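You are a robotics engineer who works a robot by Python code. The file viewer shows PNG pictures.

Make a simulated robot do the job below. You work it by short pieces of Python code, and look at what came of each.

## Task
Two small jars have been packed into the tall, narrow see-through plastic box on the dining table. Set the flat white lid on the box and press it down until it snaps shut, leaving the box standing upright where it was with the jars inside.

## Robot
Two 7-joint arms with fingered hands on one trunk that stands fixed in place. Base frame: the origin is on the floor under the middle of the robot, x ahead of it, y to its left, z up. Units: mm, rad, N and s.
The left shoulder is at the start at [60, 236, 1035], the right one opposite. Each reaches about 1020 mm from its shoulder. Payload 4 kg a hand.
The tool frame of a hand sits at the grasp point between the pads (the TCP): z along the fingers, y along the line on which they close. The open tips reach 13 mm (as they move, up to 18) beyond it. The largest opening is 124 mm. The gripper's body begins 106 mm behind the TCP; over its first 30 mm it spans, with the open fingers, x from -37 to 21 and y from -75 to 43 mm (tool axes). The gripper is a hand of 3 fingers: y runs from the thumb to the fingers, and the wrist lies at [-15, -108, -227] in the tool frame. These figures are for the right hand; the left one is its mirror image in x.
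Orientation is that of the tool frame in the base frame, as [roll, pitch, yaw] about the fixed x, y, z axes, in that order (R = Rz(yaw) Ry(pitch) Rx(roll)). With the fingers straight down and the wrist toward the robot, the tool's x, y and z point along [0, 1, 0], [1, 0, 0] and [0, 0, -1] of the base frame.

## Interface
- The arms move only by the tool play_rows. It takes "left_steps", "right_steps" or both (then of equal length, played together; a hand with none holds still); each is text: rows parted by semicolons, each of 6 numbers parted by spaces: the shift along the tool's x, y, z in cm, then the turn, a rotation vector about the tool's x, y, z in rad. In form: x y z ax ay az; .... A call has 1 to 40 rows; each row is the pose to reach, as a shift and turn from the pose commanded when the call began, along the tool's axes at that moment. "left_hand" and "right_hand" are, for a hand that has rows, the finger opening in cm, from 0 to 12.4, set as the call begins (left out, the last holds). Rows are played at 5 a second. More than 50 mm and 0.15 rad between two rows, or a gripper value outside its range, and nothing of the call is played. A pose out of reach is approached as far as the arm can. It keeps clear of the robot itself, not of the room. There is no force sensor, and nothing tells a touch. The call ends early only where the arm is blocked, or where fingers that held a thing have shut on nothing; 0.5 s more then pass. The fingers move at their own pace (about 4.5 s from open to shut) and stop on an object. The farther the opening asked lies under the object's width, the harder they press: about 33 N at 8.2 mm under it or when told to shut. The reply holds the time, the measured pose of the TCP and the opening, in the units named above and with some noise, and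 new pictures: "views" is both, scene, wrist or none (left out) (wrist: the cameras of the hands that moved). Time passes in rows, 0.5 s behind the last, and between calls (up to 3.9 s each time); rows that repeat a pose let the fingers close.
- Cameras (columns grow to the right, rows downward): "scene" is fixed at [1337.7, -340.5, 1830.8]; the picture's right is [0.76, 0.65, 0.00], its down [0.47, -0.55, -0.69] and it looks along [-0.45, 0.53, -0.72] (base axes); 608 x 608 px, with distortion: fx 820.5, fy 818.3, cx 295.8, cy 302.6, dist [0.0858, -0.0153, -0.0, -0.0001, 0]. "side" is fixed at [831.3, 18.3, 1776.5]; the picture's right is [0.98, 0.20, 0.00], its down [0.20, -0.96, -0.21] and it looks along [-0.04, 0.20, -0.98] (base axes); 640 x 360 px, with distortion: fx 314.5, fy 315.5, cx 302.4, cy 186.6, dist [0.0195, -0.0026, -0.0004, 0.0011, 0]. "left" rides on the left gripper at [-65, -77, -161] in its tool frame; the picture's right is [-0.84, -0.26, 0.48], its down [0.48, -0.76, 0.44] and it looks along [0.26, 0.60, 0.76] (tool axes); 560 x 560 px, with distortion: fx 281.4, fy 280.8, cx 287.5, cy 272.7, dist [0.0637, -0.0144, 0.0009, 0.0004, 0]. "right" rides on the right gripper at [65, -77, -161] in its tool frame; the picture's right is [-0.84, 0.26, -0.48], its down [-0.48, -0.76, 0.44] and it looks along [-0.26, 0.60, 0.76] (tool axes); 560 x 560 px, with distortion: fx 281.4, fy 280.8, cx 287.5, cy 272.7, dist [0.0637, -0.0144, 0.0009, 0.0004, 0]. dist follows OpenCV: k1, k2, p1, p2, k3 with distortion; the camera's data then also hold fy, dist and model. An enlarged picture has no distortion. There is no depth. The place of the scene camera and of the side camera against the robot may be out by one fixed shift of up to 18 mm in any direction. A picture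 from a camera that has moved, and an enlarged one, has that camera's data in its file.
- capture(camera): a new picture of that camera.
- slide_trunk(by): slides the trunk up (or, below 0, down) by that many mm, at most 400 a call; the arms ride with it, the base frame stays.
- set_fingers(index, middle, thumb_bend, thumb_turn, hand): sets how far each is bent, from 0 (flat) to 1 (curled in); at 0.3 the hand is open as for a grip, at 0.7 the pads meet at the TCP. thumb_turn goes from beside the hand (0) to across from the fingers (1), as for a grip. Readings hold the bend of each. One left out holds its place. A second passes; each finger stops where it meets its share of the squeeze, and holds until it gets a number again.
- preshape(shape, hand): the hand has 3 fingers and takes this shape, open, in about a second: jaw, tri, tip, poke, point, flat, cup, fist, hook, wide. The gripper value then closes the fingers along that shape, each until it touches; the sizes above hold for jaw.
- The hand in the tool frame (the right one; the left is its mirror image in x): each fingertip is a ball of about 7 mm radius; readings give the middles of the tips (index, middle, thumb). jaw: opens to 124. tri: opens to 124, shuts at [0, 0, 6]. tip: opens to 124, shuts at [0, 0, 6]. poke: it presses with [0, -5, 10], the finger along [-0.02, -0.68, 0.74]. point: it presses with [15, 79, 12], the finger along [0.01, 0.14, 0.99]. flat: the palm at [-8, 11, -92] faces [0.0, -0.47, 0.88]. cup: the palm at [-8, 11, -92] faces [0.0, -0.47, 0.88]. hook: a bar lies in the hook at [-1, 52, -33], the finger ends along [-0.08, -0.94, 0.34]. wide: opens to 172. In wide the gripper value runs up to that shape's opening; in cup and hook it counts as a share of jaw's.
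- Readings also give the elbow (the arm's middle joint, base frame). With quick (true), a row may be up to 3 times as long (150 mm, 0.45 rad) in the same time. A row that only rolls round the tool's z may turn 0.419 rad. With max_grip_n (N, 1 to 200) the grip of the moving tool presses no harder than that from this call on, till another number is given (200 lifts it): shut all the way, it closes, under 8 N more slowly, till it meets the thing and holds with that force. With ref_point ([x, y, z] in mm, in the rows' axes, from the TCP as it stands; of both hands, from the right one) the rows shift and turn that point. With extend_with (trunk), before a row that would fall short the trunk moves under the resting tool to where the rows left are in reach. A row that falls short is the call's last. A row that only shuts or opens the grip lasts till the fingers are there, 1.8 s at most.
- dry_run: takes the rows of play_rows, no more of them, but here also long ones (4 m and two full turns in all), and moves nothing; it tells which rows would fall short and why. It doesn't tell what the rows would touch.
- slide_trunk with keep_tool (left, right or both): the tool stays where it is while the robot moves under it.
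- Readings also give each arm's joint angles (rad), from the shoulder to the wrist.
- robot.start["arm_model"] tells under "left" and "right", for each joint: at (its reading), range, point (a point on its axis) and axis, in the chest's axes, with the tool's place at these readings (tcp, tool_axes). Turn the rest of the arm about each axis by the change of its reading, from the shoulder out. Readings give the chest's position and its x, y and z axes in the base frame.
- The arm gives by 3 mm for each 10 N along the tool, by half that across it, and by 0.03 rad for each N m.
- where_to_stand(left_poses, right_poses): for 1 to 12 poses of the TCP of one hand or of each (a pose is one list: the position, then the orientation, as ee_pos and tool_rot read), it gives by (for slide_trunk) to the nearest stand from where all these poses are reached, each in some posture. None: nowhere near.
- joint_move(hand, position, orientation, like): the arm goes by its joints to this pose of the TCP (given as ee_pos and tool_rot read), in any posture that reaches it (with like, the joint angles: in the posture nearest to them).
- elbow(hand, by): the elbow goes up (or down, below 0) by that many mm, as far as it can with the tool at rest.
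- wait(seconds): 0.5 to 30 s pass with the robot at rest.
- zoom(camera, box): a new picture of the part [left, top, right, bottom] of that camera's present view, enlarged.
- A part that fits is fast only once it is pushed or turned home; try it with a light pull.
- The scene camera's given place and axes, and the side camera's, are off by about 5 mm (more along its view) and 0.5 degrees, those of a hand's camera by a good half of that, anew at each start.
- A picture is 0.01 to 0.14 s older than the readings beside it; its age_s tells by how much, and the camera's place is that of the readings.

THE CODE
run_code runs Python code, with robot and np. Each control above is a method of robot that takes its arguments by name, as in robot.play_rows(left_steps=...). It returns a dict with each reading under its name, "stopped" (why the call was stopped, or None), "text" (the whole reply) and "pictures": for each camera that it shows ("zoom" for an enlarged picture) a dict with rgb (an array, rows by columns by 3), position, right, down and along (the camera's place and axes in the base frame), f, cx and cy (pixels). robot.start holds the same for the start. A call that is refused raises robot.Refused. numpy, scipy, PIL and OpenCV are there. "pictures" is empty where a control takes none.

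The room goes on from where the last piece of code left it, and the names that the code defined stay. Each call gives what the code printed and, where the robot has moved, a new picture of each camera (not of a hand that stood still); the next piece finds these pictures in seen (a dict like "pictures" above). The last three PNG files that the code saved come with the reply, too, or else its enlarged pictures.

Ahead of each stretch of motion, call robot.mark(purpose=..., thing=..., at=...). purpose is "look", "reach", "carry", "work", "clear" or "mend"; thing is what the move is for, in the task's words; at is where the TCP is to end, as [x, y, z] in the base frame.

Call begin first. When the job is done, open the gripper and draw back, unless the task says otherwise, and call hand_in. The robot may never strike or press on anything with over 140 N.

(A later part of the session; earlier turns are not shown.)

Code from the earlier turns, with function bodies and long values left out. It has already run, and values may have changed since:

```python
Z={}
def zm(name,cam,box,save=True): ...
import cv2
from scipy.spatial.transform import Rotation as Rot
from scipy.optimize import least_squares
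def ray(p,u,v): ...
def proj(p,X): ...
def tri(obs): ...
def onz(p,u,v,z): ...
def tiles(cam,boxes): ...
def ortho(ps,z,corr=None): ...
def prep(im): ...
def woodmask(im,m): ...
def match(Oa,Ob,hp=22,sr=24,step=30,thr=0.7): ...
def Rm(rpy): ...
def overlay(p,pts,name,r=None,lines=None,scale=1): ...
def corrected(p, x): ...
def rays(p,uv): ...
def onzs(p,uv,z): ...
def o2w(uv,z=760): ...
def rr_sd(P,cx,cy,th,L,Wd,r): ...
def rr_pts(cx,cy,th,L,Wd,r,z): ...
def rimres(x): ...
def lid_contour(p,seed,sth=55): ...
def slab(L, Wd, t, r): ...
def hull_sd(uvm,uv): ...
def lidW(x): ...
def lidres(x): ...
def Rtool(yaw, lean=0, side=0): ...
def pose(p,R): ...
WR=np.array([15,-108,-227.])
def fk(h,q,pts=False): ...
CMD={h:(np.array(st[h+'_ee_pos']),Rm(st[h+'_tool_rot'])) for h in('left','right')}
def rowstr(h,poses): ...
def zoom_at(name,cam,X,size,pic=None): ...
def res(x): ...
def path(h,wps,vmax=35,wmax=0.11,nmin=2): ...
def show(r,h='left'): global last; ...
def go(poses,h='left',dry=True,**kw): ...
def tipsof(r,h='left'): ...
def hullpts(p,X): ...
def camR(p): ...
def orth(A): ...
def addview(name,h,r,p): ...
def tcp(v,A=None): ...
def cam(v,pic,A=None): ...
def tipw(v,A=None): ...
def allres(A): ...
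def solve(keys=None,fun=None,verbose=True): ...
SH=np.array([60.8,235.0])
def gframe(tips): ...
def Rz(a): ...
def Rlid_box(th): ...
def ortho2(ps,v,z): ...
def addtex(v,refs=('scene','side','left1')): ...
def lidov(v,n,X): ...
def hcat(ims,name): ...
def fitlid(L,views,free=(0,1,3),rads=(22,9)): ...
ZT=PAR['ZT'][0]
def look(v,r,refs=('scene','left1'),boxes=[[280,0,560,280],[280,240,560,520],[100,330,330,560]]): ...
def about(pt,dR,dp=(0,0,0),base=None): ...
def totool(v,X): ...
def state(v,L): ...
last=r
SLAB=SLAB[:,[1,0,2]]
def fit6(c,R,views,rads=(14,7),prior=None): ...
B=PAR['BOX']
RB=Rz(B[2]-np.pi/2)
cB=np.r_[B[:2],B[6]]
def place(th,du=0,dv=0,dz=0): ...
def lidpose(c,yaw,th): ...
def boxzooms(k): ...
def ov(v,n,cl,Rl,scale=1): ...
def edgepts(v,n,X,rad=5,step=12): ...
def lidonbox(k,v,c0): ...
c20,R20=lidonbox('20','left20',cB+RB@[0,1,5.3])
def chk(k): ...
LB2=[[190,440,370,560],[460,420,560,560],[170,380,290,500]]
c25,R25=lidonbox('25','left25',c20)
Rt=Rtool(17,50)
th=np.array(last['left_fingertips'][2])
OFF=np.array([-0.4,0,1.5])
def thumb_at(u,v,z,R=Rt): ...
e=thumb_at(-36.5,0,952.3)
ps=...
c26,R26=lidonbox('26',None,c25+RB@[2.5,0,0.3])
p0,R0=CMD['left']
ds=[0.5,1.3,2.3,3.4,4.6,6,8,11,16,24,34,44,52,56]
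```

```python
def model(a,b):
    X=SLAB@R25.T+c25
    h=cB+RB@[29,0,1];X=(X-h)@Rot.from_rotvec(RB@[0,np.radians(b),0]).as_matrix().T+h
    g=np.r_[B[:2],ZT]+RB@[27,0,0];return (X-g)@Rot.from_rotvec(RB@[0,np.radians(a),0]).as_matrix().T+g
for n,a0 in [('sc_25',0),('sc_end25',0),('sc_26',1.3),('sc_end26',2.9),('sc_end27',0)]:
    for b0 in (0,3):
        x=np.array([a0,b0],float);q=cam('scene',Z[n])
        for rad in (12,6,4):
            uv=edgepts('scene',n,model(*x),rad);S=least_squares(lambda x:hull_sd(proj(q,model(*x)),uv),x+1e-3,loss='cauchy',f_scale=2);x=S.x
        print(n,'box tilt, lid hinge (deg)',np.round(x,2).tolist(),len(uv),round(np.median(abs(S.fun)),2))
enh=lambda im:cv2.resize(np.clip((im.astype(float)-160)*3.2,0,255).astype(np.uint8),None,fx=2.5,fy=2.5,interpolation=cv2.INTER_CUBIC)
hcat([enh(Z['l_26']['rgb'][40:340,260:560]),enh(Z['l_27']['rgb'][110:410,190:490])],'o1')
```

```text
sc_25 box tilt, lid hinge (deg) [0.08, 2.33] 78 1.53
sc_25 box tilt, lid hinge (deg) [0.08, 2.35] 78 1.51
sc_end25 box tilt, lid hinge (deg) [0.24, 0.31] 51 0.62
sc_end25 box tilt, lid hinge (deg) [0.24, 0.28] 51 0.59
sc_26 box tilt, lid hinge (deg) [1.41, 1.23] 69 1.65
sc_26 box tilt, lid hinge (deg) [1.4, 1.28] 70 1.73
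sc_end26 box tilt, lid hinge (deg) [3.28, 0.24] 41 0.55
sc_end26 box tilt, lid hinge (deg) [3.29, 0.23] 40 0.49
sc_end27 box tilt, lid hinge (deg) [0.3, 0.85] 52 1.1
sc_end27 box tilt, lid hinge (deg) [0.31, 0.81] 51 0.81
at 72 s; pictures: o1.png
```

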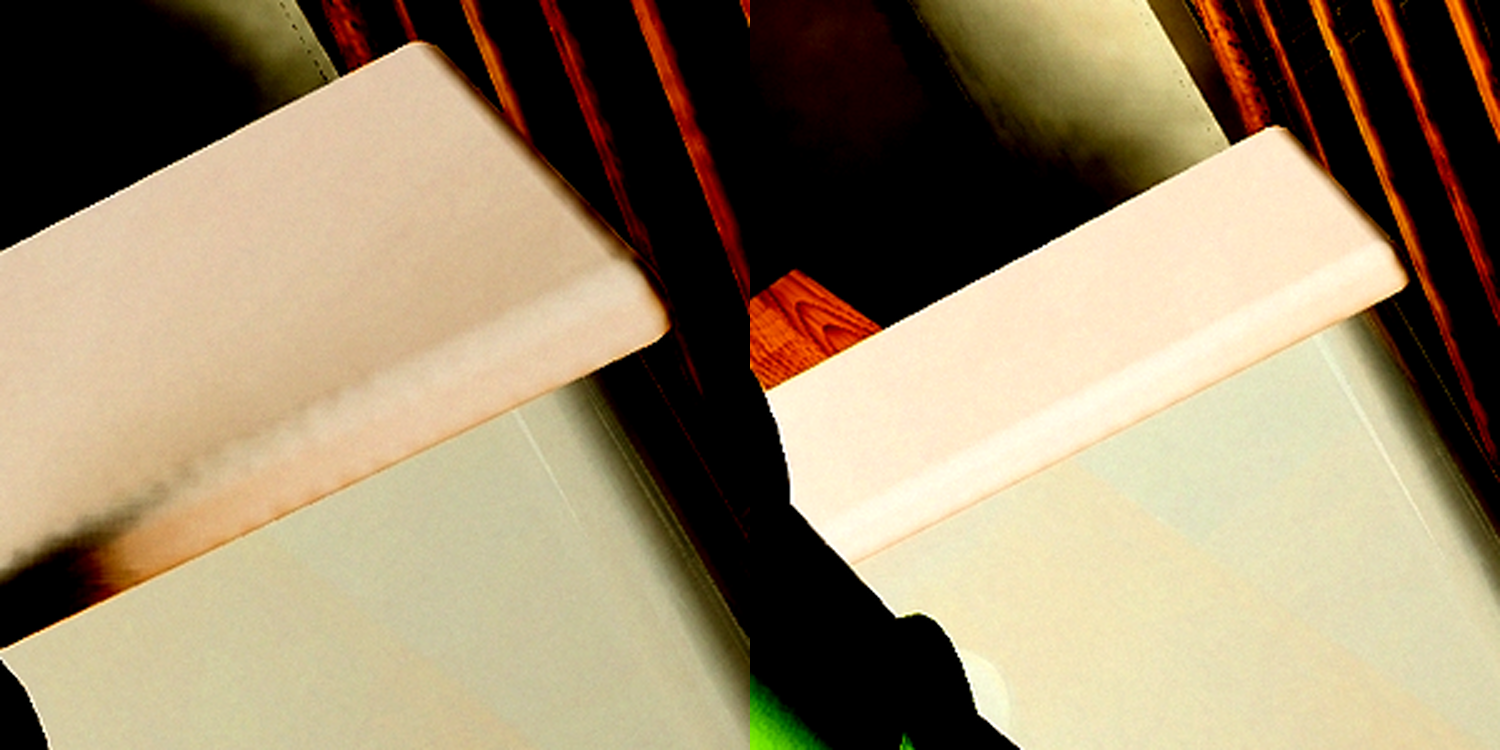

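```python
t=np.array([835,170,1085.])
robot.mark(purpose='clear',thing='plastic box with its lid',at=t.tolist())
r=go(path('left',[(t,Rtool(10,35))],vmax=32))
zm('sc_28','scene',[310,372,430,505],False);zm('sd_28','side',[350,170,415,240],False);lidonbox('28',None,c25)
hcat([zm('fin1','scene',[260,370,470,580],False)['rgb'],zm('fin2','right',[20,70,175,225],False)['rgb']],'o1')
```

```text
t 75.9 stopped None | tcp [ 836.   171.6 1086.1] err [1.  1.6 1.1] rot err(deg) [0.24, -0.06, -0.08]
 bend [0.3, 0.3, 0.17, 0.98] w 117.2 tips [[-8.3, 69.0, 4.7], [8.9, 68.9, 5.0], [-0.5, -69.4, 1.9]]
 tipsW [[895.7, 173.5, 1121.9], [892.9, 190.4, 1121.7], [781.2, 161.7, 1044.6]] reach 568.7 q [-0.986, 1.29, -1.382, 1.705, -0.344, -0.382, 1.208] elbow [304.1, -9.8, 1345.8] chest [1.5, -0.2, 1142.8]
sc_28 (608, 608, 3) 3765.4 -35.5 -318.6
sd_28 (358, 640, 3) 1617.0 -90.8 84.8
[83, 57] [1023.5  169.8  957.4] [-0.07, -0.96, 23.08] med 0.21
lid in box frame [-0.42, -0.75, 5.3] [-0.07, -0.96, -0.87]
fin1 (608, 608, 3) 2384.2 103.9 -194.1
fin2 (560, 560, 3) 1045.3 958.9 730.8
at 78 s; pictures: scene, left, side, o1.png
```

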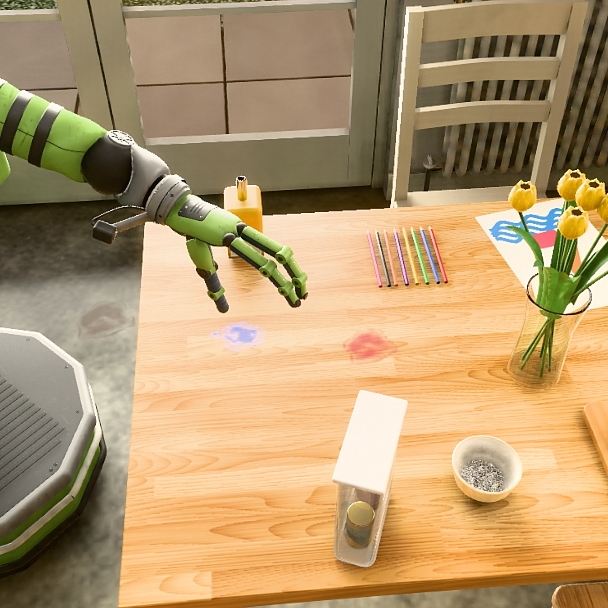

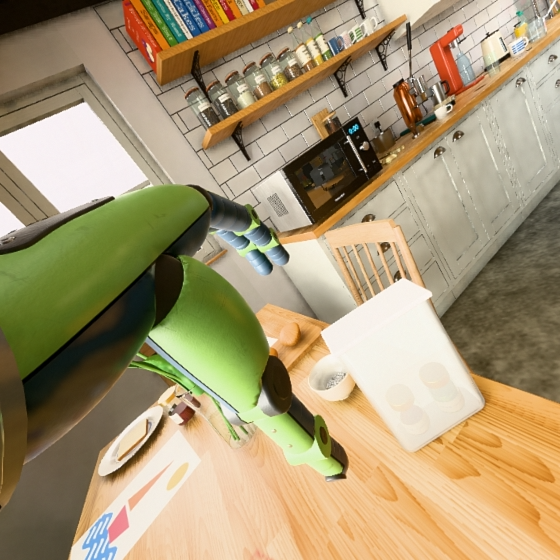

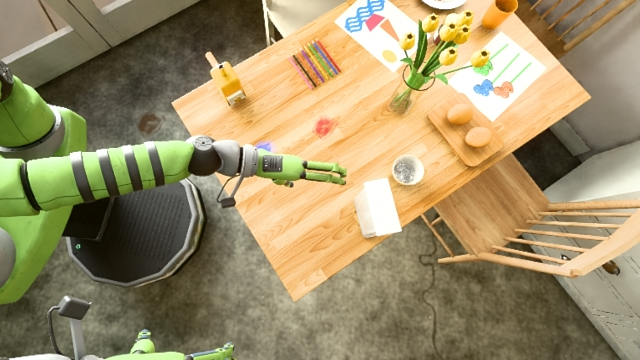

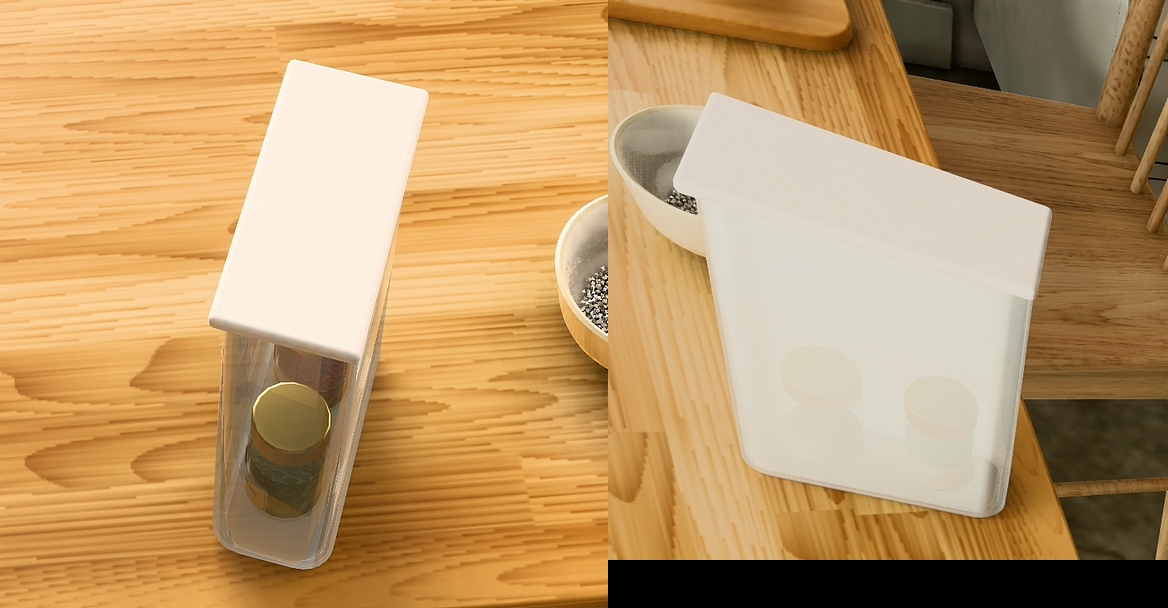

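Request:
hand_in()

```text
Handed in.
```

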